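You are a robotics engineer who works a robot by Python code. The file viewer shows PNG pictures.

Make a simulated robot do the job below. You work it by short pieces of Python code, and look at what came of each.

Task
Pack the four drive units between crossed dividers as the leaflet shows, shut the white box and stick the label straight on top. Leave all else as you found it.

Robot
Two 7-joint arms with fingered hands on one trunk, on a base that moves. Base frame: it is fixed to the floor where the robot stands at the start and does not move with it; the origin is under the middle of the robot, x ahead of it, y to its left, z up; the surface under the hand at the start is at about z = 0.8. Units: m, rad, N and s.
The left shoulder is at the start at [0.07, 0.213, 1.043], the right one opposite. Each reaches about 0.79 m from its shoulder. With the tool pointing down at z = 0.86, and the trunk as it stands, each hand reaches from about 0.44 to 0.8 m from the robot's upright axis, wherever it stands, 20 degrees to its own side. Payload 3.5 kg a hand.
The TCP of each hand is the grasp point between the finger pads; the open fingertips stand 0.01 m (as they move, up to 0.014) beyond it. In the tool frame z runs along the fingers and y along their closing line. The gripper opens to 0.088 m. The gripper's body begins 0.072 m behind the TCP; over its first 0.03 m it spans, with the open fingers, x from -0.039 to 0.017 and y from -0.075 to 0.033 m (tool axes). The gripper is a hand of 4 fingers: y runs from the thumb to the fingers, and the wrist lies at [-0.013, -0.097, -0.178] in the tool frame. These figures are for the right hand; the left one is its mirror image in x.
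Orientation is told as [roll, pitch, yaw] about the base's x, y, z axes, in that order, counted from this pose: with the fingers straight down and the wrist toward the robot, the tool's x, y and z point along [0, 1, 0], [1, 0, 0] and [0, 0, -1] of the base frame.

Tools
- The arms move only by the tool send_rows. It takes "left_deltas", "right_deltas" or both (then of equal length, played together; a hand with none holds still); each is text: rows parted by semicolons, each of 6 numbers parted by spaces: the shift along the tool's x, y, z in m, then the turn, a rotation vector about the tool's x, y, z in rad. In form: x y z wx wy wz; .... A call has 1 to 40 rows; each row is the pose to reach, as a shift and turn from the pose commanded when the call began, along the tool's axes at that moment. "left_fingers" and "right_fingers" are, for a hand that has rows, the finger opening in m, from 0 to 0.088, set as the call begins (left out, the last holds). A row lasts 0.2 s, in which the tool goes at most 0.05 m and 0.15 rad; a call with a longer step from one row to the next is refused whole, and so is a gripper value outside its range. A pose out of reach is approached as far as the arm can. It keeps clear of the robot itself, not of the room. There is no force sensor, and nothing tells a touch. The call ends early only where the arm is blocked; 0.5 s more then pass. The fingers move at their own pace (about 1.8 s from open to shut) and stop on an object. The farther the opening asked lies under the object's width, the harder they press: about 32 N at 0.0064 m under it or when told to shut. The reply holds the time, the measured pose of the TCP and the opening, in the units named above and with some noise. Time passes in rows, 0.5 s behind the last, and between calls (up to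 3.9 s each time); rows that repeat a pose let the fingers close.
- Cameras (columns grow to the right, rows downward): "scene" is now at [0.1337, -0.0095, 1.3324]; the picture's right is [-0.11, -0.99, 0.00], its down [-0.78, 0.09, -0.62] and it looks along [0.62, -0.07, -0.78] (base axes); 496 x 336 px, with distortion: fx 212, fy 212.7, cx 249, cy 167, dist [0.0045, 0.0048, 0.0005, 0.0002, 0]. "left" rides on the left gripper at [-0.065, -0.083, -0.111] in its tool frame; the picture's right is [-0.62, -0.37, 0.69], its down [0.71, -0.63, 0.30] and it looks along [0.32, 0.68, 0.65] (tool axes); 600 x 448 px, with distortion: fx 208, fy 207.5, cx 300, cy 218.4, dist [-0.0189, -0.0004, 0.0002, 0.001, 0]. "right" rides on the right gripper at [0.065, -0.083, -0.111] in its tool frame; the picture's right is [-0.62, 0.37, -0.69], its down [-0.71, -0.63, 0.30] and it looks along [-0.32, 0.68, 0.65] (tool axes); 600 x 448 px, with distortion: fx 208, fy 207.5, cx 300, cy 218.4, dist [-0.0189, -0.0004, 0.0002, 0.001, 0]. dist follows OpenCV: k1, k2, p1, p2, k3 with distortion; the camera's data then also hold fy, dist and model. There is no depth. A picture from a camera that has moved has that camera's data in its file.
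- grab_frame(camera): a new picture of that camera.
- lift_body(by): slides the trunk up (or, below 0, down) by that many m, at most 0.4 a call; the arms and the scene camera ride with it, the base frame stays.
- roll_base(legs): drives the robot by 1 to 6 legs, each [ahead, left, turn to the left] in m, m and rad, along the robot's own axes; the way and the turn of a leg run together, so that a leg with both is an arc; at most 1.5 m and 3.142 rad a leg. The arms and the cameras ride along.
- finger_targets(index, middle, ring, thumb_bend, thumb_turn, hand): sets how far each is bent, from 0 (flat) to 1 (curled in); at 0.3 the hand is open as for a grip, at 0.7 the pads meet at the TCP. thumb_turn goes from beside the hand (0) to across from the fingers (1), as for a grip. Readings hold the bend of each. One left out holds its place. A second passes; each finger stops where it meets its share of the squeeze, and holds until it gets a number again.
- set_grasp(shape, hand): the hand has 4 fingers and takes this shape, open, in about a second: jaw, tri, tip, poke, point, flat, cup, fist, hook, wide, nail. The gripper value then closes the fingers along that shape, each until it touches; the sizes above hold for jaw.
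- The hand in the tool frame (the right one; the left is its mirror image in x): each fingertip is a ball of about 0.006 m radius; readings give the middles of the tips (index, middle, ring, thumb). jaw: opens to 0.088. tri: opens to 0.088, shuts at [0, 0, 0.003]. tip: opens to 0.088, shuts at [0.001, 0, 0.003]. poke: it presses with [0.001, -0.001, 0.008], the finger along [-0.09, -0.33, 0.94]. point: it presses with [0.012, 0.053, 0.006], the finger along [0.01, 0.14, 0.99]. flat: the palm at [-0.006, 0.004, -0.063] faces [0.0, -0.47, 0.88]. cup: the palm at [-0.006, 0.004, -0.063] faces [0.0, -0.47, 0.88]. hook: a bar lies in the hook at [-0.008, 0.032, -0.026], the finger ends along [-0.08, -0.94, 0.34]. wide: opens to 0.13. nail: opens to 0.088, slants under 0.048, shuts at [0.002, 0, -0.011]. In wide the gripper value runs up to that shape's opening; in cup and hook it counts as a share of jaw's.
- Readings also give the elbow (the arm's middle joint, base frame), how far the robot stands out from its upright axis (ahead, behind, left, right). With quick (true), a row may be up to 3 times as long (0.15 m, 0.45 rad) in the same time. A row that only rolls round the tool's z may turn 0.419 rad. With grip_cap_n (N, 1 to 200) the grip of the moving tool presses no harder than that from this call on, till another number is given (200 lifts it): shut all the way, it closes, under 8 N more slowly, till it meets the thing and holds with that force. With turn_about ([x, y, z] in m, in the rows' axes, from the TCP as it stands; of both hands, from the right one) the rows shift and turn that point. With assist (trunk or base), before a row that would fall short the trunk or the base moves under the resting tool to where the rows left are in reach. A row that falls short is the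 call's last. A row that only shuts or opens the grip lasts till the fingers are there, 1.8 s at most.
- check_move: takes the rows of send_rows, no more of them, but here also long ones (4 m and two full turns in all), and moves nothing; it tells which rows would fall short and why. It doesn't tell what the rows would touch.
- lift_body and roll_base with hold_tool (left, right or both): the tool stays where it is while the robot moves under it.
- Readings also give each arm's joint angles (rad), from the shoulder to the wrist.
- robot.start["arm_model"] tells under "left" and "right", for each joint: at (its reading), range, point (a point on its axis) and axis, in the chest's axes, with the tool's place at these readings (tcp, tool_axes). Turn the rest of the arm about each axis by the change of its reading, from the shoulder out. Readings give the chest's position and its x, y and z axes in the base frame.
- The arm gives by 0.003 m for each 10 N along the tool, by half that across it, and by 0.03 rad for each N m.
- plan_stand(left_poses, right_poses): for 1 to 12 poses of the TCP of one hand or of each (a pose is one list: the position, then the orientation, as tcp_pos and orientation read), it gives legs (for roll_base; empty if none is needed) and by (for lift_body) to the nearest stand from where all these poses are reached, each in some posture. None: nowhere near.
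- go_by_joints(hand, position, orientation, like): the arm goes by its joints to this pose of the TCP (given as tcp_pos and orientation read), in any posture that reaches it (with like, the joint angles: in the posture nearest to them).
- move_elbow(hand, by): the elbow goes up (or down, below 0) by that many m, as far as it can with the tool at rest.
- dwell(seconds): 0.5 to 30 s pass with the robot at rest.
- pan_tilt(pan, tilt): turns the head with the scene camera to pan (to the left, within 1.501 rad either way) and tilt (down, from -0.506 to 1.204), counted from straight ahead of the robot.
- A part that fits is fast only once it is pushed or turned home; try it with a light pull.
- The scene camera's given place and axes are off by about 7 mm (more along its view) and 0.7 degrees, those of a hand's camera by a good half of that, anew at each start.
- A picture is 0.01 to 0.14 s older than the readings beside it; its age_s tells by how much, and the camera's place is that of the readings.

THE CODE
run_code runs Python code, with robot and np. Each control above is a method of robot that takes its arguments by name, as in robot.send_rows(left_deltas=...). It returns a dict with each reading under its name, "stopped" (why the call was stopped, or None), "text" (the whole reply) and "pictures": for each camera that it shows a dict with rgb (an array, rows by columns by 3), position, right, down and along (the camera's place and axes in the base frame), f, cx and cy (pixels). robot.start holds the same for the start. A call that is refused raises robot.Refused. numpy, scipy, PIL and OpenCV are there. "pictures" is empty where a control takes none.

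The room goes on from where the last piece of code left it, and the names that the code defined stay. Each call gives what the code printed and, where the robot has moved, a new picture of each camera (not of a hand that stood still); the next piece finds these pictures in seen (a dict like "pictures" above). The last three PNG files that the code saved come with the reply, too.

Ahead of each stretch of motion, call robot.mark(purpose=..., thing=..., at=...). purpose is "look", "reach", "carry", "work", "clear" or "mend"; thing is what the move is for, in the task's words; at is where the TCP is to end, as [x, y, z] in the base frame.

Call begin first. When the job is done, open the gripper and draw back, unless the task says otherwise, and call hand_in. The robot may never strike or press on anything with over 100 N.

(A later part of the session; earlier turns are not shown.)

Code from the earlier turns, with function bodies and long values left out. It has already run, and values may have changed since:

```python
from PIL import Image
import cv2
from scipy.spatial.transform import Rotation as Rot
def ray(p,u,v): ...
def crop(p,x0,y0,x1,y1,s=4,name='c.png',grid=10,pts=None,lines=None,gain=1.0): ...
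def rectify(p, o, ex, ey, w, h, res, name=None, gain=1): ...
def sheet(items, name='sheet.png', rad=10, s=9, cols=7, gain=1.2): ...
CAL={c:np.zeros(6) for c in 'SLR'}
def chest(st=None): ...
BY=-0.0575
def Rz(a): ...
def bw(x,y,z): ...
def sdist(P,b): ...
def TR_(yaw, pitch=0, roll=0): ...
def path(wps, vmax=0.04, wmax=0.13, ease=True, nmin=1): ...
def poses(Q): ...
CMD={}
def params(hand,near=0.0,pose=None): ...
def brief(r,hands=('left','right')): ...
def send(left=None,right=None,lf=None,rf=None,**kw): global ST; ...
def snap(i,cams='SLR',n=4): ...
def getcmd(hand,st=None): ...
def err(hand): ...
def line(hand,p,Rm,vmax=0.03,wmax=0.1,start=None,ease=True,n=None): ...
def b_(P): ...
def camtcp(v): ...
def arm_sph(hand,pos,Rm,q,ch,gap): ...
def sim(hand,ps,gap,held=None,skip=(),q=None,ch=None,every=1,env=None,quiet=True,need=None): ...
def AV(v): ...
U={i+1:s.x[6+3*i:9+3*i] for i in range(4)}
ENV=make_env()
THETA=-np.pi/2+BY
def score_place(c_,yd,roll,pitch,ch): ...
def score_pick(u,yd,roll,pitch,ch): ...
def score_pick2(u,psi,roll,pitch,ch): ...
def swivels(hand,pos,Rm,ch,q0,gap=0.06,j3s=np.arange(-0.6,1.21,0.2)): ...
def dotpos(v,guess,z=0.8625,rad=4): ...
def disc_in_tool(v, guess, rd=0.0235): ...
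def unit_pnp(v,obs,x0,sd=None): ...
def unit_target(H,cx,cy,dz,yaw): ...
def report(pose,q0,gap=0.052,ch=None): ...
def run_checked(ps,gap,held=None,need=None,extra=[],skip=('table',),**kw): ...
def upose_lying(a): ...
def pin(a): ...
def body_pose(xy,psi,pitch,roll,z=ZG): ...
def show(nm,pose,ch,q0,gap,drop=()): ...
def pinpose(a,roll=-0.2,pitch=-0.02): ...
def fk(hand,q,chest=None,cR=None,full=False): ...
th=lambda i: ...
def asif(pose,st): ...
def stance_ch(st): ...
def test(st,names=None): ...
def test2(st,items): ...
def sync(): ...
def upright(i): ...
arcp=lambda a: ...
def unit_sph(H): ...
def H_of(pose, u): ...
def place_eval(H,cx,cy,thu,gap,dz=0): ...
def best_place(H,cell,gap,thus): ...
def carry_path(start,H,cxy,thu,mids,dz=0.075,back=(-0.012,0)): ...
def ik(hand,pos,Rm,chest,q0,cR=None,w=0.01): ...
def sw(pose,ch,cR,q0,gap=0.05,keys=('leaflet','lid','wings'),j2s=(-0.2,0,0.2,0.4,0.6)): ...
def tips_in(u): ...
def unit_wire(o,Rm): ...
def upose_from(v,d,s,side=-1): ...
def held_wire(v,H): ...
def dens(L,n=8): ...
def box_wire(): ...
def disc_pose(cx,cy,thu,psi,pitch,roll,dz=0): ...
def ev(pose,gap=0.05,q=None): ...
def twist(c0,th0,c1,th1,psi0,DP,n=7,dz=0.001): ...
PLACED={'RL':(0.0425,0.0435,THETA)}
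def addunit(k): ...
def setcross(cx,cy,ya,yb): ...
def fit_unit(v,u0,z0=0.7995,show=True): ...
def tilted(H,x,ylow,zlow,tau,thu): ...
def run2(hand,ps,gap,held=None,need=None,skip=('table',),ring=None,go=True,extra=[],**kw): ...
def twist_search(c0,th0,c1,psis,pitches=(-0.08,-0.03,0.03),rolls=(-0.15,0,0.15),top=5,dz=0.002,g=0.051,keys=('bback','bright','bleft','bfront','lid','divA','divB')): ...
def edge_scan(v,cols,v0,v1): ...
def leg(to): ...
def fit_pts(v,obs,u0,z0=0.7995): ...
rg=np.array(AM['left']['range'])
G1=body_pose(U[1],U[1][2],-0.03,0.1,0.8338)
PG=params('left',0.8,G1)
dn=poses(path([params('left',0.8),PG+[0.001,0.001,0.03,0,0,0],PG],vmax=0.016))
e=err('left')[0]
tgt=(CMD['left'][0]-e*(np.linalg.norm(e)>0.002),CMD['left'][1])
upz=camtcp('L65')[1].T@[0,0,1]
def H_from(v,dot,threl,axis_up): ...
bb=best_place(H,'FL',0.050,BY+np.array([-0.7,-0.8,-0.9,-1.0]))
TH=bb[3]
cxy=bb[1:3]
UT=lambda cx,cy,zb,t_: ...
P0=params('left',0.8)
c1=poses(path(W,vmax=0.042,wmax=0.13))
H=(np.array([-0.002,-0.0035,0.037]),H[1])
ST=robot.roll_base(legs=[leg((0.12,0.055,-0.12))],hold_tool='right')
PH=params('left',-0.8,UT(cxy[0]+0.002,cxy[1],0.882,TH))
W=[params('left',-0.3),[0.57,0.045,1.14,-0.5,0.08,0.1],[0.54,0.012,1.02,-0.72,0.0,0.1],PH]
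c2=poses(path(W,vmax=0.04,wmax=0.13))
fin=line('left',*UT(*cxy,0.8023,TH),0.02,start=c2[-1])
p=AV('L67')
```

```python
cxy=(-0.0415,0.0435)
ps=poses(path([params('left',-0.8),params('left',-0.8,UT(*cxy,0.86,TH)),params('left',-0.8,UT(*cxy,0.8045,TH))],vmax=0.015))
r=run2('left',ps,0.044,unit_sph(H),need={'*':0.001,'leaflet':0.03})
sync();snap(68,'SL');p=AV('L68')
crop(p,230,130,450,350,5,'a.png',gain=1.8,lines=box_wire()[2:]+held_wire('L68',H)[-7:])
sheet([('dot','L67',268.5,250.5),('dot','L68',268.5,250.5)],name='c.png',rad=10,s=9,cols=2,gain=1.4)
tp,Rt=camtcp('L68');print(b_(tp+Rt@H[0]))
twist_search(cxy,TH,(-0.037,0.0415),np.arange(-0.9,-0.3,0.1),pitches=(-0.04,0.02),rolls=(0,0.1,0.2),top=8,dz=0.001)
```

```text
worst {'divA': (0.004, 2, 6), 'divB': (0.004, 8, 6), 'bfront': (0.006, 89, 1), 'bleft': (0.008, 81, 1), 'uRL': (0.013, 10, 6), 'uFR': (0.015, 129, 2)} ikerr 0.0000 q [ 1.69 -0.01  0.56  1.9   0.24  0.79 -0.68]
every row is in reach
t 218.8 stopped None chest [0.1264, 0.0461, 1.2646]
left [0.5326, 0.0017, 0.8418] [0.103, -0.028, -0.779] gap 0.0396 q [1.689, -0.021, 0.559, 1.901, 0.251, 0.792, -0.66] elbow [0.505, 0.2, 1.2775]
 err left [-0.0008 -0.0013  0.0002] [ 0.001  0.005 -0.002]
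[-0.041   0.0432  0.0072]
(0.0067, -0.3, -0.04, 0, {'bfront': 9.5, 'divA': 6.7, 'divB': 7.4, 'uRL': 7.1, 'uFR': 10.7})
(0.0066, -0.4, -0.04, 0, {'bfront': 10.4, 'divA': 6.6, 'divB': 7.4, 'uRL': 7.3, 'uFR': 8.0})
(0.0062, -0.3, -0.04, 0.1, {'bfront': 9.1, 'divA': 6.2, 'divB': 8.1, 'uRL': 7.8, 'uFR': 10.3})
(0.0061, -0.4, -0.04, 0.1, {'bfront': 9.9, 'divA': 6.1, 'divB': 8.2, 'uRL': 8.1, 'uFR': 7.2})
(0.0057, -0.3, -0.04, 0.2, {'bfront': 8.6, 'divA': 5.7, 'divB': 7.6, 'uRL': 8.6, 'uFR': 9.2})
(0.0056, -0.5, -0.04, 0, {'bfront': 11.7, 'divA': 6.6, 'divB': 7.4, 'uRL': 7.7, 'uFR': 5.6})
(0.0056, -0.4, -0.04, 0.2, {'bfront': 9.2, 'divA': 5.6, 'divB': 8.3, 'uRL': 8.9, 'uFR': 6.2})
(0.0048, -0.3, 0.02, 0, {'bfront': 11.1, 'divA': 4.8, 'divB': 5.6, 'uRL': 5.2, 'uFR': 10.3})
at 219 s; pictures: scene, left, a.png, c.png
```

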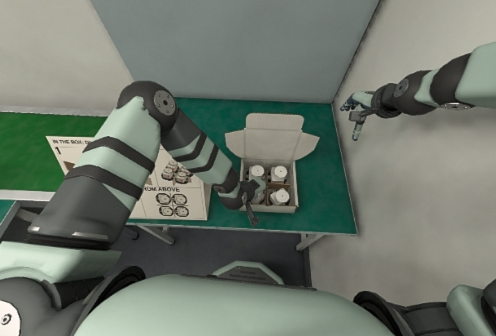

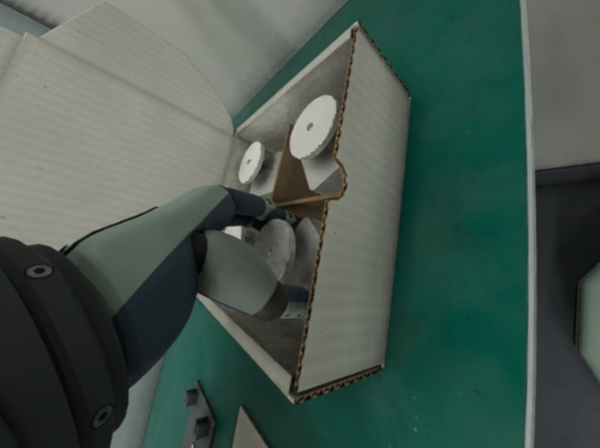

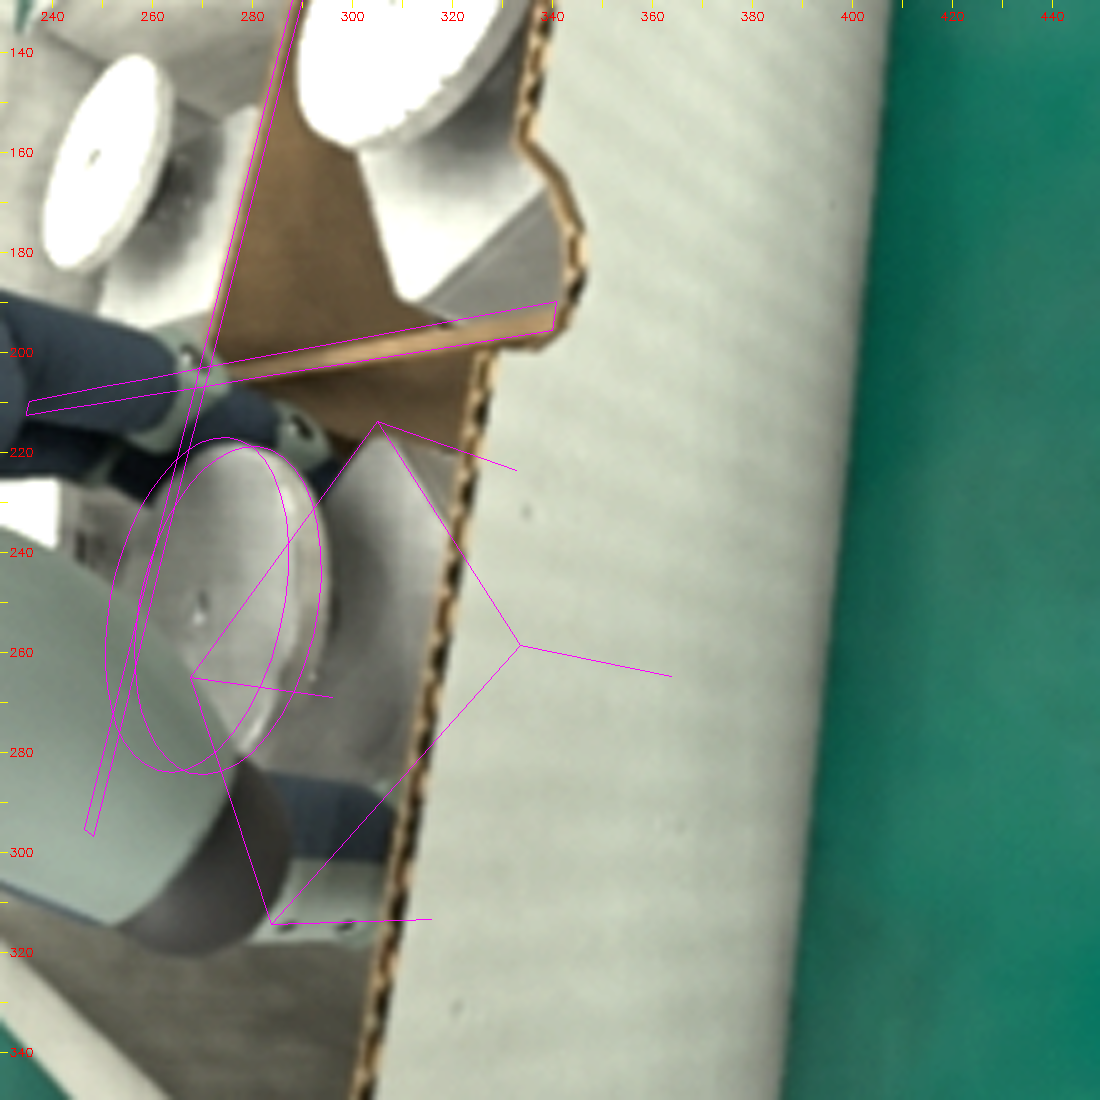

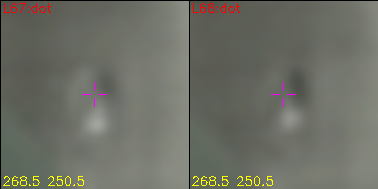

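```python
r=send(left=[(CMD['left'][0]+[0,0,-0.0022],CMD['left'][1])])
cxy=(-0.041,0.0432);DP=(-0.03,0.1);PS0=-0.58;c1_=(-0.0368,0.041)
robot.mark(purpose='work',thing='fourth drive unit: turn it as the leaflet shows',at=[float(x) for x in disc_pose(*c1_,THETA,-1.45,*DP)[0]])
P0=params('left',-0.8);e=np.array([np.cos(TH),np.sin(TH),0])
P2=params('left',-0.6,disc_pose(*cxy,TH,PS0,*DP,dz=0.0005))
P1=P0+0.3*(P2-P0);P1[:3]=P0[:3]+[0,0,0.014]+0.004*e
ps=[CMD['left']]+poses(path([P0,P1,P2],vmax=0.008,ease=False));tw=twist(cxy,TH,c1_,THETA,PS0,DP,n=8,dz=0.0015)
sim('left',ps+tw,0.05,skip=('table',),quiet=False,every=3)
r=run2('left',ps,0.054,need={'*':-0.002,'leaflet':0.02},extra=tw,lf=0.054,grip_cap_n=13)
sync();snap(69,'SL');p=AV('L69')
crop(p,240,160,420,340,5,'a.png',gain=1.8,lines=box_wire()[2:]+unit_wire(bw(*cxy,0.0053),Rz(TH))[-7:])
print(tips_in(np.r_[bw(*cxy,0)[:2],TH])-[0,0,0.0028])
```

```text
t 219.4 stopped None chest [0.1258, 0.0461, 1.2647]
left [0.5342, 0.0018, 0.841] [0.103, -0.028, -0.779] gap 0.0387 q [1.688, -0.023, 0.555, 1.894, 0.246, 0.789, -0.663] elbow [0.5095, 0.201, 1.2767]
 err left [ 0.0008 -0.0012  0.0016] [ 0.001  0.005 -0.002]
0 [0.533 0.003 0.839] [ 1.68 -0.02  0.55  1.89  0.23  0.79 -0.67] 0.000 0.000 {'divA': (0.002, 2), 'divB': (0.002, 9), 'bfront': (0.006, 25)}
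3 [ 0.538 -0.     0.859] [ 1.7  -0.01  0.67  1.91  0.47  0.8  -0.46] 0.000 0.000 {'divB': (0.004, 7), 'uRL': (0.009, 8), 'divA': (0.01, 0)}
6 [ 0.539 -0.002  0.867] [ 1.75  0.01  0.62  1.93  0.33  0.75 -0.62] 0.000 0.000 {'divB': (0.009, 7), 'divA': (0.011, 0), 'uRL': (0.012, 8)}
9 [ 0.538 -0.005  0.867] [ 1.79  0.06  0.46  1.9  -0.09  0.51 -1.14] 0.000 0.000 {'divA': (0.007, 0), 'uFR': (0.013, 1), 'divB': (0.014, 7)}
12 [ 0.537 -0.006  0.867] [ 1.8   0.06  0.39  1.81 -0.25  0.24 -1.42] 0.000 0.000 {'uFR': (0.003, 1), 'divA': (0.006, 0), 'bleft': (0.016, 23)}
worst {'divB': (0.001, 8, 1), 'divA': (0.002, 2, 0), 'uFR': (0.003, 1, 12), 'bfront': (0.006, 25, 0), 'uRL': (0.008, 8, 4), 'bleft': (0.016, 23, 12)} ikerr 0.0000 q [ 1.8   0.06  0.39  1.81 -0.25  0.24 -1.42]
worst {'divB': (0.0, 8, 1), 'divA': (0.002, 2, 0), 'uFR': (0.003, 0, 12), 'bfront': (0.006, 25, 0), 'uRL': (0.008, 8, 4), 'bleft': (0.015, 23, 11)} ikerr 0.0000 q [ 1.8   0.06  0.39  1.81 -0.25  0.24 -1.42]
every row is in reach
t 221.8 stopped None chest [0.1262, 0.0459, 1.2646]
left [0.5392, -0.001, 0.8647] [0.103, -0.027, -0.578] gap 0.0541 q [1.693, -0.026, 0.733, 1.913, 0.653, 0.815, -0.29] elbow [0.5055, 0.192, 1.2784]
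 err left [-0.0006 -0.0004 -0.0011] [0.004 0.001 0.002]
[[ 0.0426 -0.0014  0.0589]
 [ 0.0394  0.0118  0.0607]
 [-0.0017  0.0142  0.1107]
 [-0.0252 -0.0058  0.0576]]
at 222 s; pictures: scene, left, a.png
```

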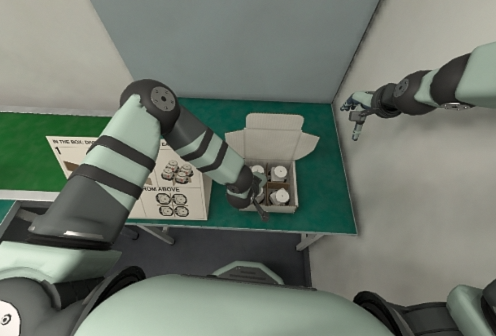

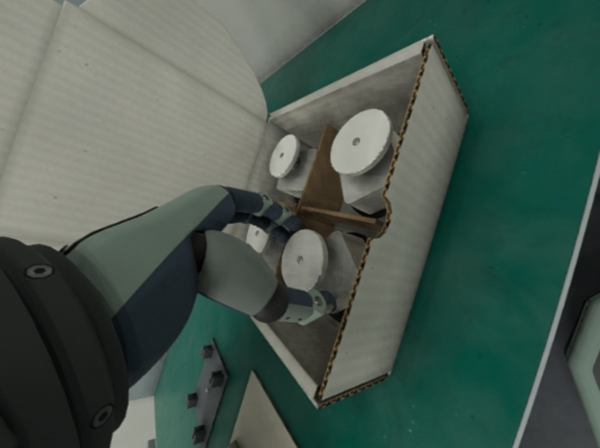

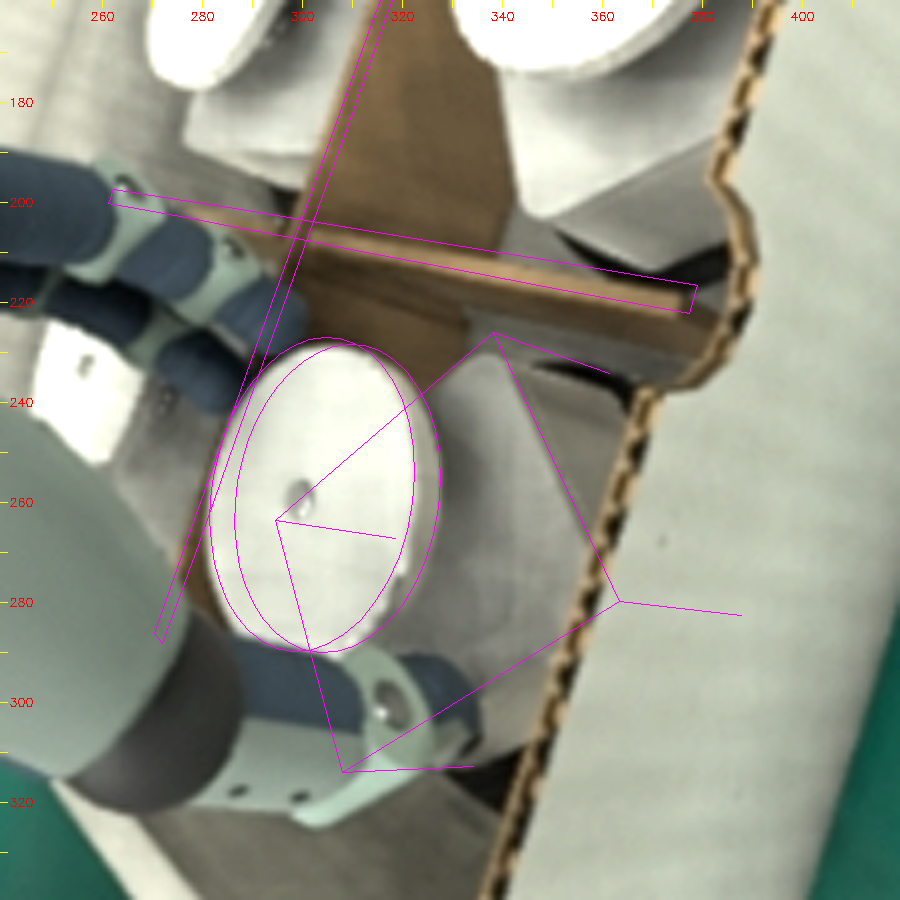

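```python
r=send(left=[(CMD['left'][0]+[0,0,0.001],CMD['left'][1])]*2,lf=0.039)
tw=twist(cxy,TH-0.02,c1_,THETA,PS0,DP,n=8,dz=0.0018)
r=run2('left',tw,0.044,need={'*':-0.002,'leaflet':0.02})
sync();snap(70,'SL');p=AV('L70')
crop(p,240,100,480,340,4,'a.png',gain=1.8,lines=box_wire()[2:]+unit_wire(bw(*c1_,0.0053),Rz(THETA))[-7:]+unit_wire(bw(*PLACED['FR'][:2],0.0053),Rz(PLACED['FR'][2]))[-7:])
```

```text
t 222.6 stopped None chest [0.1263, 0.0461, 1.2646]
left [0.5397, -0.0016, 0.8647] [0.105, -0.027, -0.58] gap 0.0425 q [1.698, -0.026, 0.735, 1.918, 0.654, 0.813, -0.288] elbow [0.506, 0.1938, 1.2809]
 err left [-0.0001 -0.001  -0.0021] [ 0.006 -0.     0.   ]
worst {'uFR': (0.004, 1, 7), 'divA': (0.007, 0, 7), 'divB': (0.01, 7, 0), 'uRL': (0.011, 8, 0), 'bfront': (0.015, 23, 0), 'bleft': (0.017, 23, 7)} ikerr 0.0000 q [ 1.8   0.06  0.39  1.82 -0.25  0.26 -1.41]
every row is in reach
t 224.7 stopped None chest [0.1279, 0.0473, 1.2679]
left [0.5363, -0.0039, 0.867] [0.103, -0.032, -1.436] gap 0.04 q [1.791, 0.052, 0.382, 1.824, -0.26, 0.271, -1.417] elbow [0.5078, 0.2243, 1.3055]
 err left [-0.0006  0.0017 -0.0001] [-0.002 -0.003 -0.005]
at 225 s; pictures: scene, left, a.png
```

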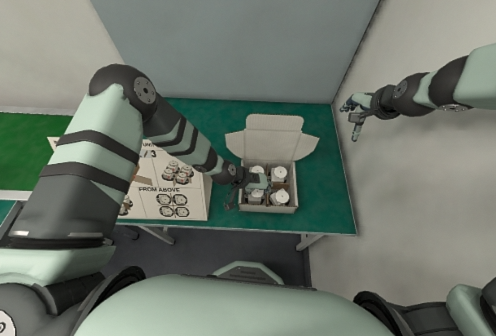

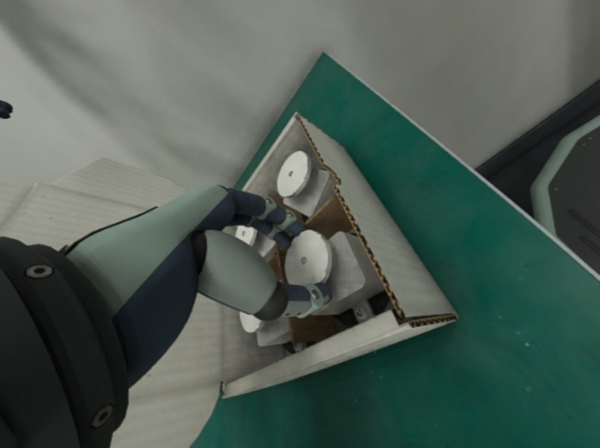

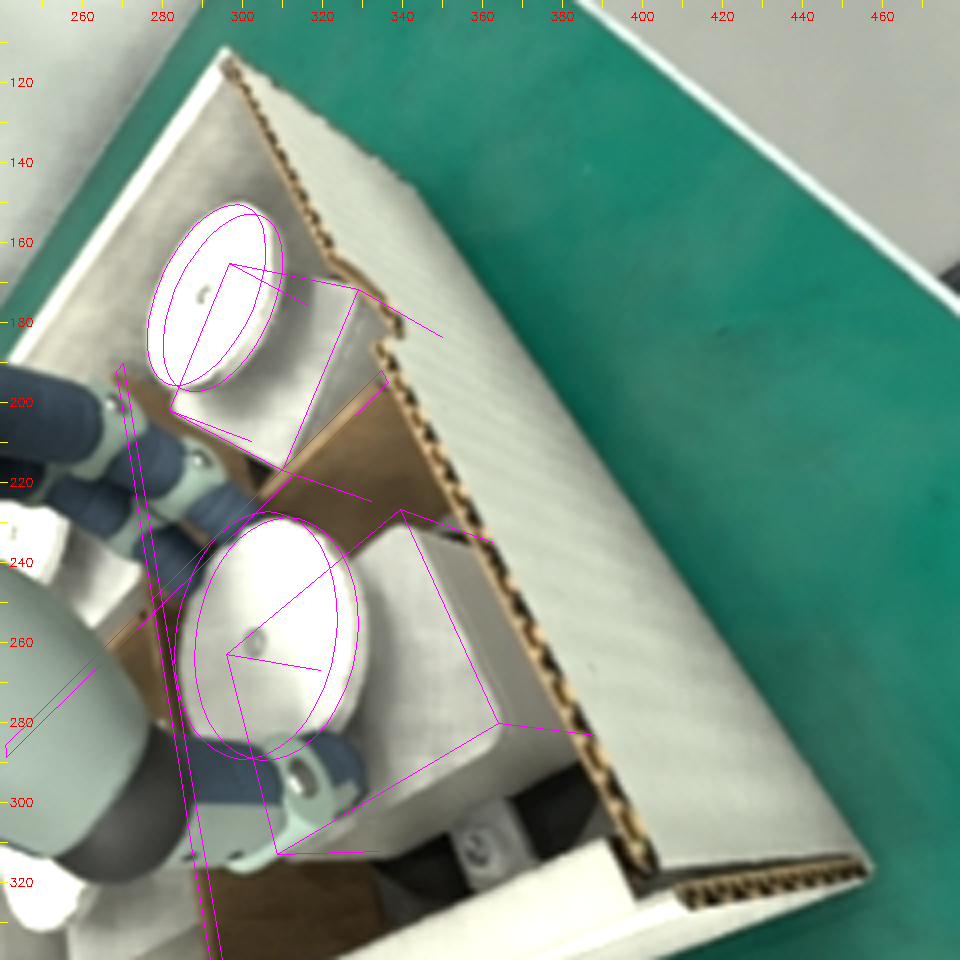

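```python
PLACED['FL']=(-0.0378,0.0422,THETA);addunit('FL');ENV.pop('uFR');fr=PLACED.pop('FR')
cxy=fr[:2];TH=fr[2];c1_=(-0.0385,-0.042)
q0=np.array(ST['left_joint angles']);chn=chest()[0]
for PS0 in(-1.35,-1.2,-1.05):
  for DP in((-0.05,-0.15),(-0.05,0.0),(0,-0.15)):
    pl=line('left',*disc_pose(*cxy,TH,PS0,*DP,dz=0.0012),0.02,0.2)+twist(cxy,TH,c1_,THETA,PS0,DP,n=6,dz=0.002)
    q=q0;m=9;w={}
    for j,(pp,Rm) in enumerate(pl):
        q,e1,e2=ik('left',pp,Rm,chn,q);m=min(m,np.minimum(q-rg[:,0],rg[:,1]-q).min())
        if j>=len(pl)-7:
            C,rad=arm_sph('left',pp,Rm,q,chn,0.052 if j==len(pl)-7 else 0.043)
            for k in('bright','bfront','lid','leaflet','divB','uFL'): w[k]=min(w.get(k,1),round(float((sdist(C,ENV[k])-rad).min()),4))
    print(PS0,DP,round(m,2),q.round(2),w)
```

```text
-1.35 (-0.05, -0.15) 0.33 [ 1.51 -0.07  0.96  1.71  0.75  0.83 -0.13] {'bright': -0.0012, 'bfront': 0.0092, 'lid': 0.073, 'leaflet': 0.081, 'divB': 0.008, 'uFL': 0.024}
-1.35 (-0.05, 0.0) 0.24 [ 1.45 -0.16  1.05  1.61  1.03  0.83 -0.06] {'bright': -0.0019, 'bfront': 0.0085, 'lid': 0.0742, 'leaflet': 0.0991, 'divB': 0.0092, 'uFL': 0.0247}
-1.35 (0, -0.15) 0.31 [ 1.55 -0.1   0.93  1.69  0.74  0.73 -0.08] {'bright': -0.003, 'bfront': 0.0108, 'lid': 0.0717, 'leaflet': 0.0882, 'divB': 0.0068, 'uFL': 0.0255}
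-1.2 (-0.05, -0.15) 0.29 [ 1.43 -0.11  1.06  1.66  0.99  0.88  0.09] {'bright': -0.0002, 'bfront': 0.0075, 'lid': 0.0736, 'leaflet': 0.0868, 'divB': 0.0083, 'uFL': 0.0254}
-1.2 (-0.05, 0.0) 0.18 [ 1.41 -0.23  1.1   1.53  1.22  0.83  0.14] {'bright': -0.0011, 'bfront': 0.0068, 'lid': 0.0742, 'leaflet': 0.1063, 'divB': 0.0095, 'uFL': 0.0265}
-1.2 (0, -0.15) 0.27 [ 1.49 -0.13  1.01  1.65  0.95  0.77  0.12] {'bright': -0.0018, 'bfront': 0.0087, 'lid': 0.0722, 'leaflet': 0.0927, 'divB': 0.0071, 'uFL': 0.0269}
-1.05 (-0.05, -0.15) 0.23 [ 1.37 -0.17  1.12  1.57  1.21  0.9   0.31] {'bright': 0.0016, 'bfront': 0.0058, 'lid': 0.0751, 'leaflet': 0.0939, 'divB': 0.009, 'uFL': 0.0277}
-1.05 (-0.05, 0.0) 0.1 [ 1.38 -0.3   1.12  1.43  1.37  0.8   0.33] {'bright': 0.0006, 'bfront': 0.0053, 'lid': 0.075, 'leaflet': 0.114, 'divB': 0.0097, 'uFL': 0.0294}
-1.05 (0, -0.15) 0.21 [ 1.44 -0.19  1.07  1.58  1.14  0.79  0.33] {'bright': 0.0003, 'bfront': 0.0067, 'lid': 0.0736, 'leaflet': 0.0986, 'divB': 0.0079, 'uFL': 0.0291}
at 225 s; pictures: none, as the robot has not moved
```

```python
PS0=-1.12;DP=(-0.05,-0.15)
robot.mark(purpose='work',thing='third drive unit: turn it as the leaflet shows',at=[float(x) for x in disc_pose(*c1_,THETA,-0.1,*DP,dz=0.002)[0]])
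P0=params('left',-1.4);P2=params('left',-1.1,disc_pose(*cxy,TH,PS0,*DP,dz=0.0008))
W=[P0,P0*0.97+P2*0.03+[0,0,0.014,0,0,0],(P0+P2)/2+[0,0,0.026,0,0,0],P0*0.01+P2*0.99+[0,0,0.016,0,0,0],P2]
ps=[CMD['left']]+poses(path(W,vmax=0.016,wmax=0.12))
r=run2('left',ps,0.053,need={'*':-0.002,'leaflet':0.03},skip=('table','uFL'),lf=0.053)
sync();snap(71,'SL');p=AV('L71')
crop(p,240,160,420,340,5,'a.png',gain=1.8,lines=box_wire()[2:]+unit_wire(bw(*cxy,0.0053),Rz(TH))[-7:])
print(tips_in(np.r_[bw(*cxy,0)[:2],TH])-[0,0,0.0028])
```

```text
worst {'bright': (0.0, 1, 9), 'divA': (0.007, 0, 0), 'bfront': (0.011, 22, 9), 'bleft': (0.016, 23, 0), 'divB': (0.02, 7, 0), 'uRR': (0.031, 8, 0)} ikerr 0.0000 q [ 1.68 -0.04  0.59  1.68 -0.07  0.29 -0.96]
every row is in reach
t 228.6 stopped None chest [0.1277, 0.0471, 1.2679]
left [0.5186, -0.088, 0.8653] [-0.151, -0.047, -1.118] gap 0.0533 q [1.698, -0.059, 0.564, 1.682, -0.089, 0.288, -0.932] elbow [0.5045, 0.1882, 1.2793]
 err left [ 0.0005 -0.0008 -0.0008] [0.002 0.002 0.002]
[[ 0.0178  0.0333  0.0631]
 [ 0.0037  0.0338  0.0606]
 [-0.02   -0.0058  0.1064]
 [ 0.0056 -0.033   0.0602]]
at 229 s; pictures: scene, left, a.png
```

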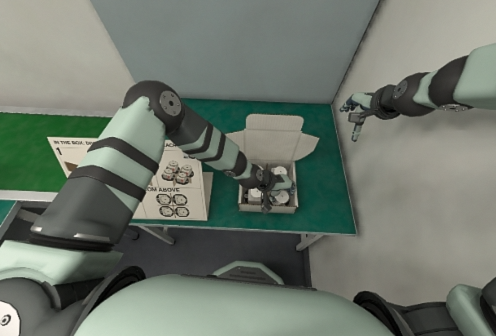

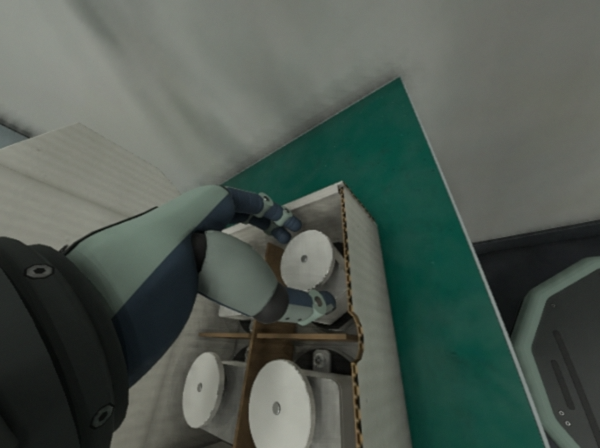

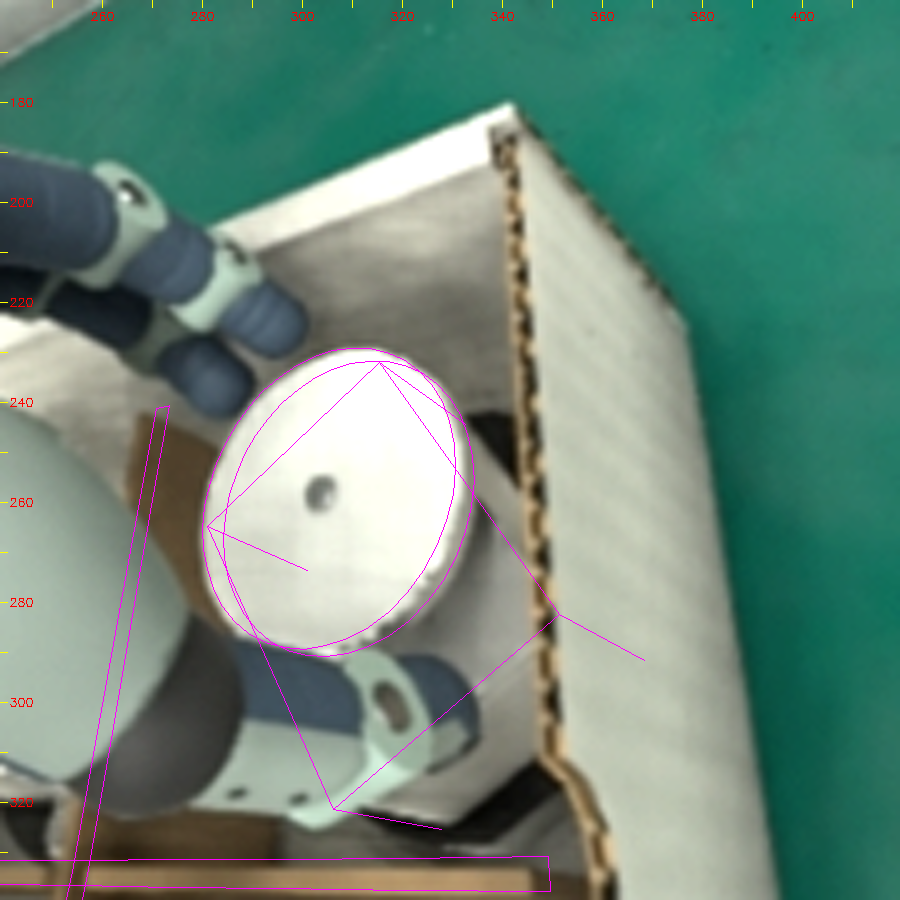

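```python
r=send(left=[CMD['left']],lf=0.039)
tw=twist(cxy,TH,c1_,THETA,PS0,DP,n=9,dz=0.002)
r=run2('left',tw,0.044,need={'*':-0.002,'leaflet':0.03})
sync();snap(72,'SLR');p=AV('L72')
crop(p,240,160,420,340,5,'a.png',gain=1.8,lines=box_wire()[2:]+unit_wire(bw(*c1_,0.0053),Rz(THETA))[-7:])
```

```text
t 229.9 stopped None chest [0.1277, 0.047, 1.2679]
left [0.5186, -0.088, 0.8657] [-0.151, -0.047, -1.118] gap 0.0394 q [1.7, -0.059, 0.564, 1.684, -0.089, 0.288, -0.932] elbow [0.5045, 0.1882, 1.2793]
 err left [ 0.0005 -0.0008 -0.0004] [0.002 0.002 0.002]
worst {'bright': (0.003, 1, 0), 'bfront': (0.006, 23, 5), 'divB': (0.008, 7, 8), 'uRR': (0.011, 8, 8), 'divA': (0.02, 21, 0), 'uFL': (0.029, 23, 0)} ikerr 0.0000 q [ 1.4  -0.14  1.09  1.62  1.11  0.9   0.21]
every row is in reach
t 232.1 stopped None chest [0.1265, 0.0473, 1.2667]
left [0.5321, -0.0884, 0.8682] [-0.153, -0.045, -0.12] gap 0.04 q [1.473, -0.18, 1.021, 1.637, 1.079, 0.838, 0.29] elbow [0.4916, 0.1455, 1.2219]
 err left [ 0.001  -0.0009  0.0009] [-0.002  0.005 -0.   ]
at 232 s; pictures: scene, left, a.png
```

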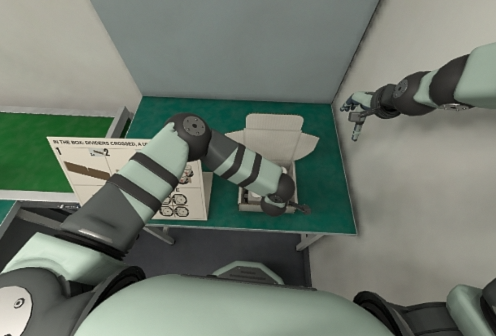

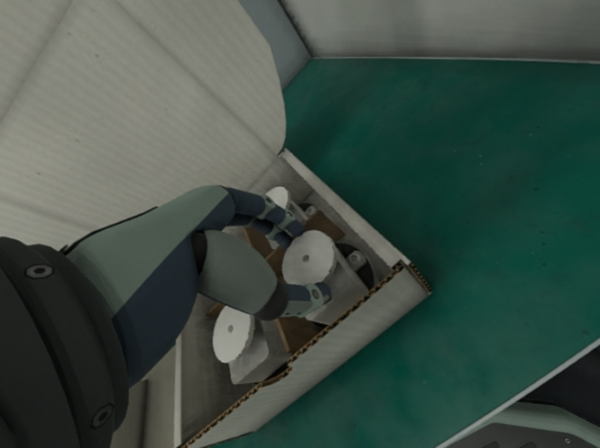

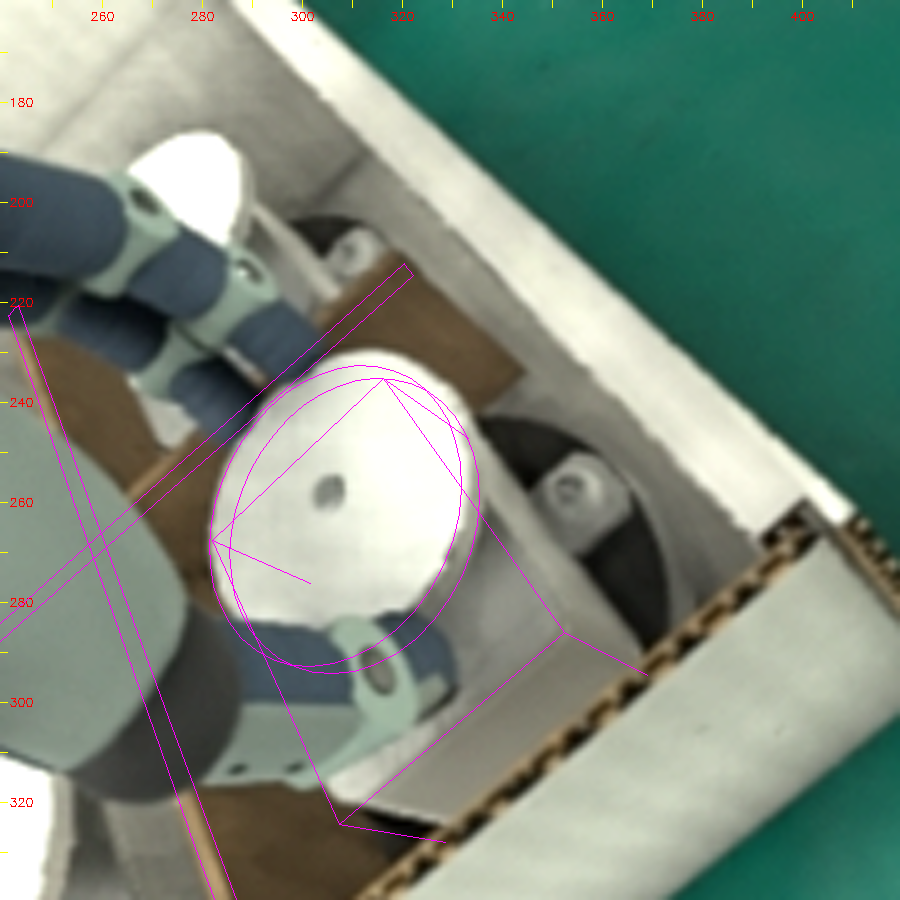

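```python
PLACED['FR']=(-0.037,-0.043,THETA);addunit('FR')
ex=Rz(BY)@[0,-1,0];ez=np.array([0,0,-1.])
def lidrect(v,x=0.0865,gain=1.4,res=0.0005):
    im=rectify(AV(v),bw(x,0.17,0.33),ex,ez,0.34,0.28,res,gain=gain).copy()
    for y in np.arange(-0.16,0.161,0.02):
        X=int((0.17-y)/res);cv2.line(im,(X,0),(X,8),(255,255,0),1)
        if round(y*100)%4==0: cv2.putText(im,'%d'%round(y*1000),(X-12,20),0,.35,(255,0,0),1)
    for z in np.arange(0.06,0.321,0.02):
        Y=int((0.33-z)/res);cv2.line(im,(0,Y),(8,Y),(255,255,0),1);cv2.putText(im,'%d'%round(z*1000),(9,Y+4),0,.35,(255,0,0),1)
    cv2.putText(im,v,(300,40),0,.6,(0,0,255),2);return im
Image.fromarray(np.hstack([lidrect('S59'),lidrect('L67')])).save('a.png')
Image.fromarray(np.hstack([lidrect('R72'),lidrect('L44')])).save('b.png')
Image.fromarray(np.hstack([lidrect('S48'),lidrect('L68')])).save('c.png')
print(CAL)
```

```text
{'S': array([ 0.0055,  0.0027,  0.0003, -0.001 ,  0.0122, -0.0028]), 'L': array([ 0.0045, -0.0011,  0.0001,  0.002 ,  0.0085, -0.0053]), 'R': array([ 0.0026,  0.0044,  0.0029,  0.0003, -0.0056, -0.0022])}
at 232 s; pictures: a.png, b.png, c.png
```

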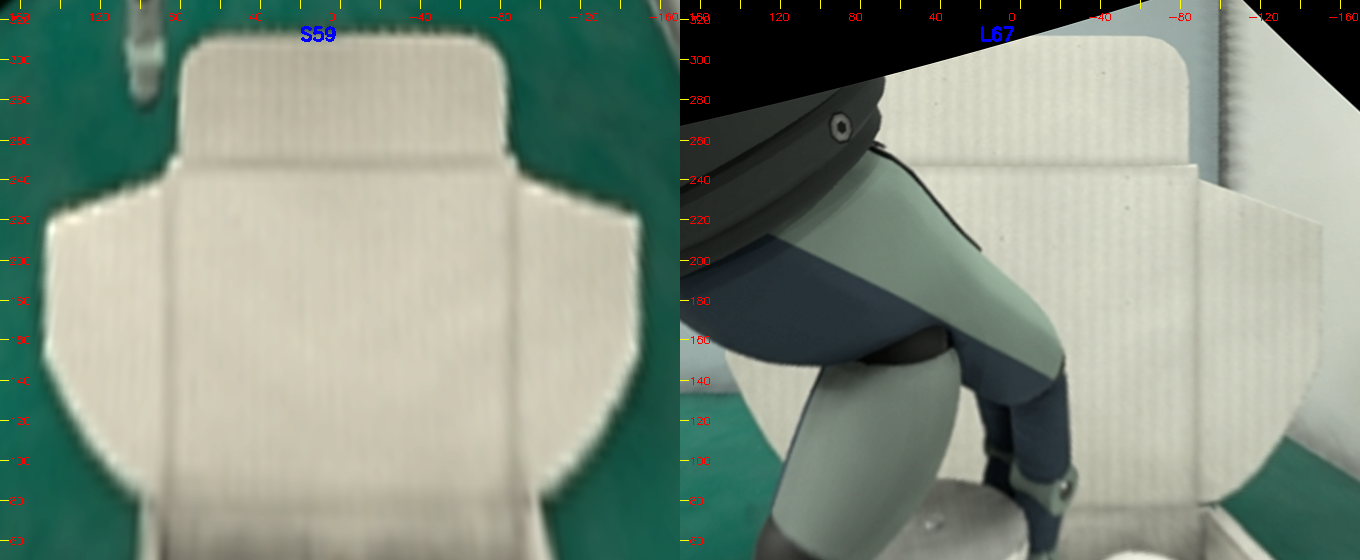

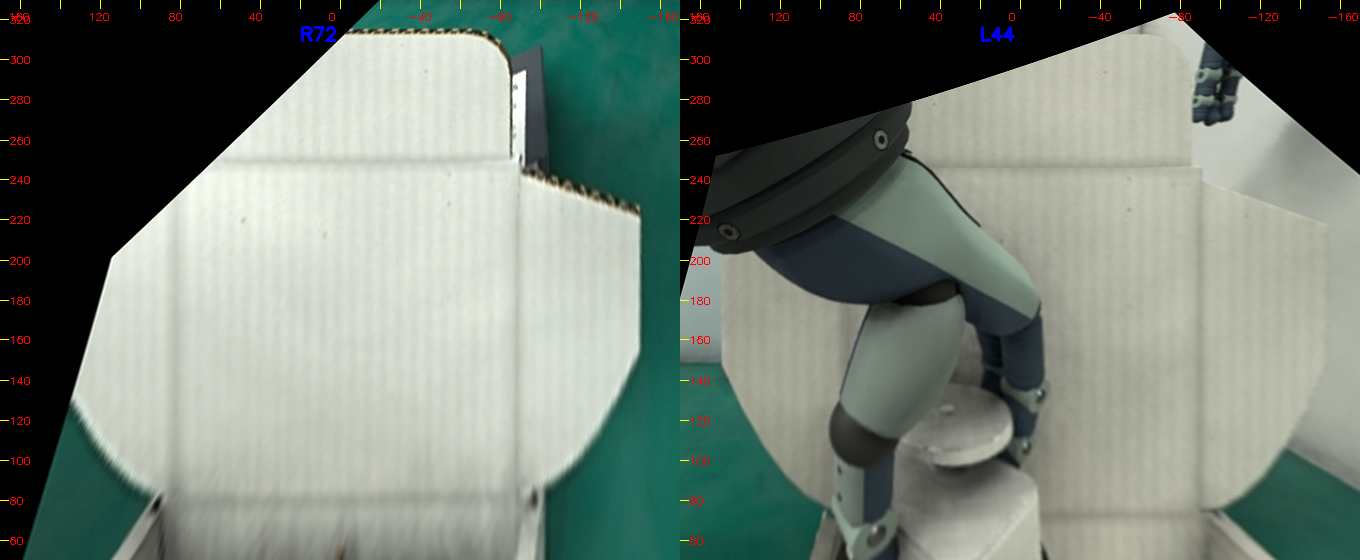

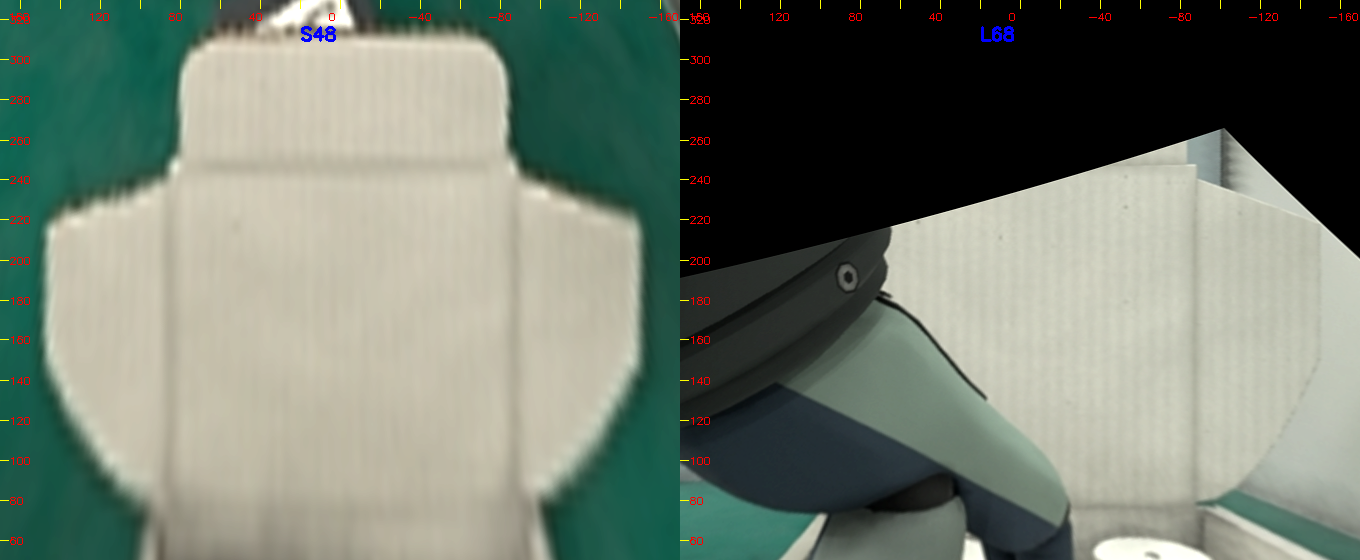

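```python
_sd0=globals().get('_sd0',sdist)
def poly_d(P,poly):
    a=poly;b=np.roll(poly,-1,0);e=b-a;w=P[:,None]-a[None];t=np.clip((w*e).sum(-1)/(e*e).sum(-1),0,1)
    d=np.linalg.norm(w-t[...,None]*e,axis=-1).min(1);cr=e[None,:,0]*w[...,1]-e[None,:,1]*w[...,0]
    ins=(cr>=0).all(1)|(cr<=0).all(1);return np.where(ins,-d,d)
def sdist(C,b):
    if len(b)==3: return _sd0(C,b)
    o,Rm,poly,t=b;Q=(C-o)@Rm;d=poly_d(Q[:,:2],poly);n=np.abs(Q[:,2])-t/2
    return np.hypot(np.maximum(d,0),np.maximum(n,0))+np.minimum(np.maximum(d,n),0)
LG=dict(hx=0.0875,hz=0.0765,L=0.1705,f=0.064,yl=0.085,yr=-0.0895)
WING=np.array([(0,0.002),(0.009,0.002),(0.02,0.009),(0.03,0.018),(0.048,0.046),(0.062,0.076),(0.062,0.1415),(0,0.1635)])
arcs=lambda cy,sg:[(cy+sg*0.022*np.cos(a),0.042+0.022*np.sin(a)) for a in np.linspace(0,np.pi/2,4)]
FLAP=np.array([(-0.085,0),(0.080,0)]+arcs(0.058,1)+arcs(-0.063,-1)[::-1])
RB=Rz(BY)
def lid_frame(th):
    # th: lean from upright toward the robot; returns hinge point, s (along the lid), y, inner normal
    return bw(LG['hx'],0,LG['hz']),RB@[-np.sin(th),0,np.cos(th)],RB@[0,1,0],RB@[-np.cos(th),0,-np.sin(th)]
def wing_frame(side,th,ph):
    o,s,y,n=lid_frame(th);sg=1 if side=='L' else -1
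    u=sg*y*np.cos(ph)+n*np.sin(ph);out=sg*y*np.sin(ph)-n*np.cos(ph)
    return o+y*(LG['yl'] if sg>0 else LG['yr']),u,s,out
def flap_frame(th,be):
    o,s,y,n=lid_frame(th);return o+s*LG['L'],y,s*np.cos(be)+n*np.sin(be),s*np.sin(be)-n*np.cos(be)
def panels(th,pl,pr,be):
    o,s,y,n=lid_frame(th);P={'lid':(o,np.c_[y,s,n],np.array([(LG['yr'],0),(LG['yl'],0),(LG['yl'],LG['L']),(LG['yr'],LG['L'])]),0.003)}
    for k,ph in(('L',pl),('R',pr)):
        o,u,s,out=wing_frame(k,th,ph);P['wing'+k]=(o,np.c_[u,s,out],WING,0.003)
    o,y,u,out=flap_frame(th,be);P['flap']=(o,np.c_[y,u,out],FLAP,0.003);return P
def lid_wire(*a): return [dens(o+np.r_[poly,poly[:1]]@Rm[:,:2].T,4) for o,Rm,poly,t in panels(*a).values()]
LID=[0,0,0,0]
def set_lid(*a): LID[:]=a;ENV.pop('wings',None);ENV.update(panels(*a))
set_lid(0,0,0,0)
def wing_pose(side,th,ph,psi,w=0.042,s_=0.127,pitch=0,roll=0,tip=(0,0,0.003),off=0):
    o,u,s,out=wing_frame(side,th,ph);Rm=TR_(BY+psi,pitch,roll);return o+u*w+s*s_+out*off-Rm@tip,Rm
G=wing_pose('L',0,0,0.05);PG=params('left',0,G);print(PG)
P0=params('left',-0.1)
W=[P0,P0+[0,0.002,0.03,0,0,0],[0.555,-0.01,0.98,-0.05,-0.02,-0.08],[0.607,0.07,1.05,0,0,0],PG+[-0.008,0.002,0.052,0,0,0],PG+[0,0,0.025,0,0,0]]
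ps=[CMD['left']]+poses(path(W,vmax=0.04));print(len(ps))
q=sim('left',ps+[G],0.05,skip=('table','uFR'),quiet=False,every=2)
for ph in np.linspace(0,1.0,5)[1:]:
    set_lid(0,ph,0,0);q=sim('left',[wing_pose('L',0,ph,ph+0.05)],0.003,q=q,skip=('table','wingL'))
set_lid(0,0,0,0)
```

```text
[ 0.6667  0.082   1.0035 -0.0075  0.      0.    ]
12
0 [ 0.531 -0.088  0.867] [ 1.46 -0.18  1.03  1.62  1.08  0.85  0.27] 0.000 0.000 {'bfront': (0.006, 23), 'divB': (0.007, 7), 'uRR': (0.01, 8)}
2 [ 0.532 -0.081  0.911] [ 1.55 -0.15  1.12  1.73  1.23  0.8   0.37] 0.000 0.000 {'bfront': (0.034, 21), 'uRR': (0.041, 7), 'bright': (0.051, 0)}
4 [ 0.547 -0.03   0.963] [ 1.74 -0.04  1.14  1.93  1.32  0.64  0.5 ] 0.000 0.000 {'lid': (0.061, 10), 'flap': (0.079, 4), 'bfront': (0.087, 21)}
6 [0.569 0.022 1.011] [1.94 0.1  1.12 2.05 1.29 0.47 0.47] 0.000 0.000 {'lid': (0.042, 3), 'flap': (0.042, 3), 'wingL': (0.044, 10)}
8 [0.608 0.071 1.05 ] [2.08 0.26 1.07 2.04 1.21 0.34 0.27] 0.000 0.000 {'wingL': (0.025, 0), 'flap': (0.025, 3), 'lid': (0.026, 1)}
10 [0.665 0.083 1.043] [2.04 0.31 1.01 1.84 1.07 0.32 0.01] 0.000 0.000 {'wingL': (0.026, 0), 'flap': (0.039, 29), 'lid': (0.043, 0)}
12 [0.667 0.082 1.004] [ 1.95  0.29  0.96  1.8   1.01  0.4  -0.  ] 0.000 0.000 {'wingL': (0.023, 21), 'flap': (0.029, 30), 'lid': (0.037, 6)}
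worst {'bfront': (0.006, 23, 0), 'divB': (0.007, 7, 0), 'uRR': (0.01, 8, 0), 'wingL': (0.021, 0, 9), 'flap': (0.025, 3, 8), 'lid': (0.026, 1, 8)} ikerr 0.0000 q [ 1.95  0.29  0.96  1.8   1.01  0.4  -0.  ]
worst {'flap': (0.029, 30, 0), 'lid': (0.032, 0, 0), 'leaflet': (0.057, 35, 0), 'bback': (0.126, 0, 0), 'bleft': (0.126, 0, 0), 'uRL': (0.139, 21, 0)} ikerr 0.0000 q [1.95 0.16 0.97 1.76 1.2  0.34 0.35]
worst {'flap': (0.028, 30, 0), 'lid': (0.032, 0, 0), 'leaflet': (0.057, 33, 0), 'bleft': (0.125, 21, 0), 'bback': (0.126, 0, 0), 'wingR': (0.133, 45, 0)} ikerr 0.0000 q [1.95 0.03 0.96 1.68 1.33 0.21 0.64]
worst {'flap': (0.026, 45, 0), 'lid': (0.031, 0, 0), 'leaflet': (0.054, 14, 0), 'wingR': (0.118, 45, 0), 'bleft': (0.124, 21, 0), 'bback': (0.126, 0, 0)} ikerr 0.0000 q [ 1.94 -0.09  0.94  1.56  1.41  0.04  0.85]
worst {'flap': (0.007, 45, 0), 'lid': (0.031, 0, 0), 'leaflet': (0.058, 14, 0), 'wingR': (0.107, 45, 0), 'bleft': (0.124, 21, 0), 'bback': (0.127, 0, 0)} ikerr 0.0000 q [ 1.93 -0.21  0.89  1.4   1.47 -0.16  1.  ]
at 232 s; pictures: none, as the robot has not moved
```

```python
q00=q=np.array([1.95,0.29,0.96,1.8,1.01,0.4,0.])
for ro in(-0.15,-0.3):
    q=q00;print('roll',ro)
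    for ph,psi,gp in((0,0,0.003),(0.4,0.4,0.003),(0.8,0.8,0.003),(1.0,1.0,0.003)):
        set_lid(0,ph,0,0);q=sim('left',[wing_pose('L',0,ph,psi,roll=ro)],gp,q=q,skip=('table','wingL'))
set_lid(0,0,0,0)
```

```text
roll -0.15
worst {'lid': (0.032, 0, 0), 'leaflet': (0.038, 36, 0), 'flap': (0.042, 30, 0), 'bback': (0.126, 0, 0), 'bleft': (0.126, 0, 0), 'uRL': (0.141, 21, 0)} ikerr 0.0000 q [ 1.93  0.44  0.96  1.87  0.82  0.43 -0.13]
worst {'lid': (0.032, 0, 0), 'flap': (0.041, 30, 0), 'leaflet': (0.044, 34, 0), 'bback': (0.126, 0, 0), 'bleft': (0.126, 21, 0), 'uRL': (0.138, 21, 0)} ikerr 0.0000 q [1.95 0.22 0.98 1.86 1.17 0.42 0.54]
worst {'lid': (0.031, 0, 0), 'flap': (0.039, 30, 0), 'leaflet': (0.045, 33, 0), 'bleft': (0.124, 21, 0), 'bback': (0.127, 0, 0), 'uRL': (0.135, 21, 0)} ikerr 0.0000 q [ 1.94 -0.01  0.98  1.72  1.39  0.19  1.02]
worst {'flap': (0.03, 45, 0), 'lid': (0.031, 0, 0), 'leaflet': (0.052, 14, 0), 'bleft': (0.124, 7, 0), 'wingR': (0.125, 45, 0), 'bback': (0.127, 0, 0)} ikerr 0.0000 q [ 1.94 -0.12  0.95  1.61  1.44  0.04  1.17]
roll -0.3
worst {'leaflet': (0.023, 37, 0), 'lid': (0.032, 0, 0), 'flap': (0.048, 2, 0), 'bback': (0.126, 7, 0), 'bleft': (0.126, 7, 0), 'uRL': (0.141, 21, 0)} ikerr 0.0000 q [ 1.9   0.57  0.95  1.9   0.65  0.44 -0.22]
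worst {'leaflet': (0.031, 35, 0), 'lid': (0.032, 0, 0), 'flap': (0.049, 2, 0), 'bback': (0.126, 7, 0), 'bleft': (0.126, 7, 0), 'uRL': (0.138, 21, 0)} ikerr 0.0000 q [1.92 0.35 0.99 1.95 1.07 0.56 0.53]
worst {'lid': (0.031, 0, 0), 'leaflet': (0.036, 33, 0), 'flap': (0.048, 2, 0), 'bleft': (0.124, 7, 0), 'bback': (0.127, 7, 0), 'uRL': (0.135, 21, 0)} ikerr 0.0000 q [1.93 0.06 0.98 1.85 1.37 0.36 1.16]
worst {'lid': (0.031, 0, 0), 'leaflet': (0.046, 14, 0), 'flap': (0.047, 45, 0), 'bleft': (0.122, 7, 0), 'bback': (0.128, 7, 0), 'uRL': (0.133, 21, 0)} ikerr 0.0000 q [ 1.94 -0.07  0.96  1.75  1.43  0.19  1.36]
at 232 s; pictures: none, as the robot has not moved
```

```python
RO=-0.15
G=wing_pose('L',0,0,0.0,roll=RO);PG=params('left',0,G)
robot.mark(purpose='reach',thing='white box: left wing of the lid',at=[float(x) for x in G[0]])
W=[P0,P0+[0,0.002,0.03,0,0,0],[0.555,-0.01,0.98,-0.08,-0.02,-0.1],[0.607,0.066,1.052,-0.06,0,-0.1],PG+[-0.008,0.0,0.052,0,0,0],PG+[0,0,0.025,0,0,0],PG]
ps=[CMD['left']]+poses(path(W,vmax=0.04))
r=run2('left',ps,0.05,need={'*':0.004,'leaflet':0.025,'wingL':0.012,'flap':0.015},skip=('table','uFR'),lf=0.05,grip_cap_n=8)
sync();snap(73,'SLR')
crop(AV('L73'),150,60,550,448,2,'a.png',gain=1.3,lines=lid_wire(*LID))
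crop(AV('S73'),200,90,340,230,7,'b.png',gain=1.0,lines=lid_wire(*LID))
```

```text
worst {'bfront': (0.006, 23, 0), 'divB': (0.007, 7, 0), 'uRR': (0.01, 8, 0), 'wingL': (0.018, 0, 8), 'lid': (0.023, 0, 8), 'flap': (0.023, 3, 7)} ikerr 0.0000 q [ 1.87  0.48  1.05  1.86  0.88  0.46 -0.17]
every row is in reach
t 236.6 stopped None chest [0.1274, 0.0481, 1.2661]
left [0.6664, 0.0838, 1.0054] [-0.15, -0.002, -0.058] gap 0.05 q [1.909, 0.473, 1.012, 1.881, 0.864, 0.452, -0.145] elbow [0.4865, 0.3335, 1.3415]
 err left [-0.0003  0.0014  0.0019] [-0.    -0.002 -0.   ]
at 237 s; pictures: scene, left, a.png, b.png
```

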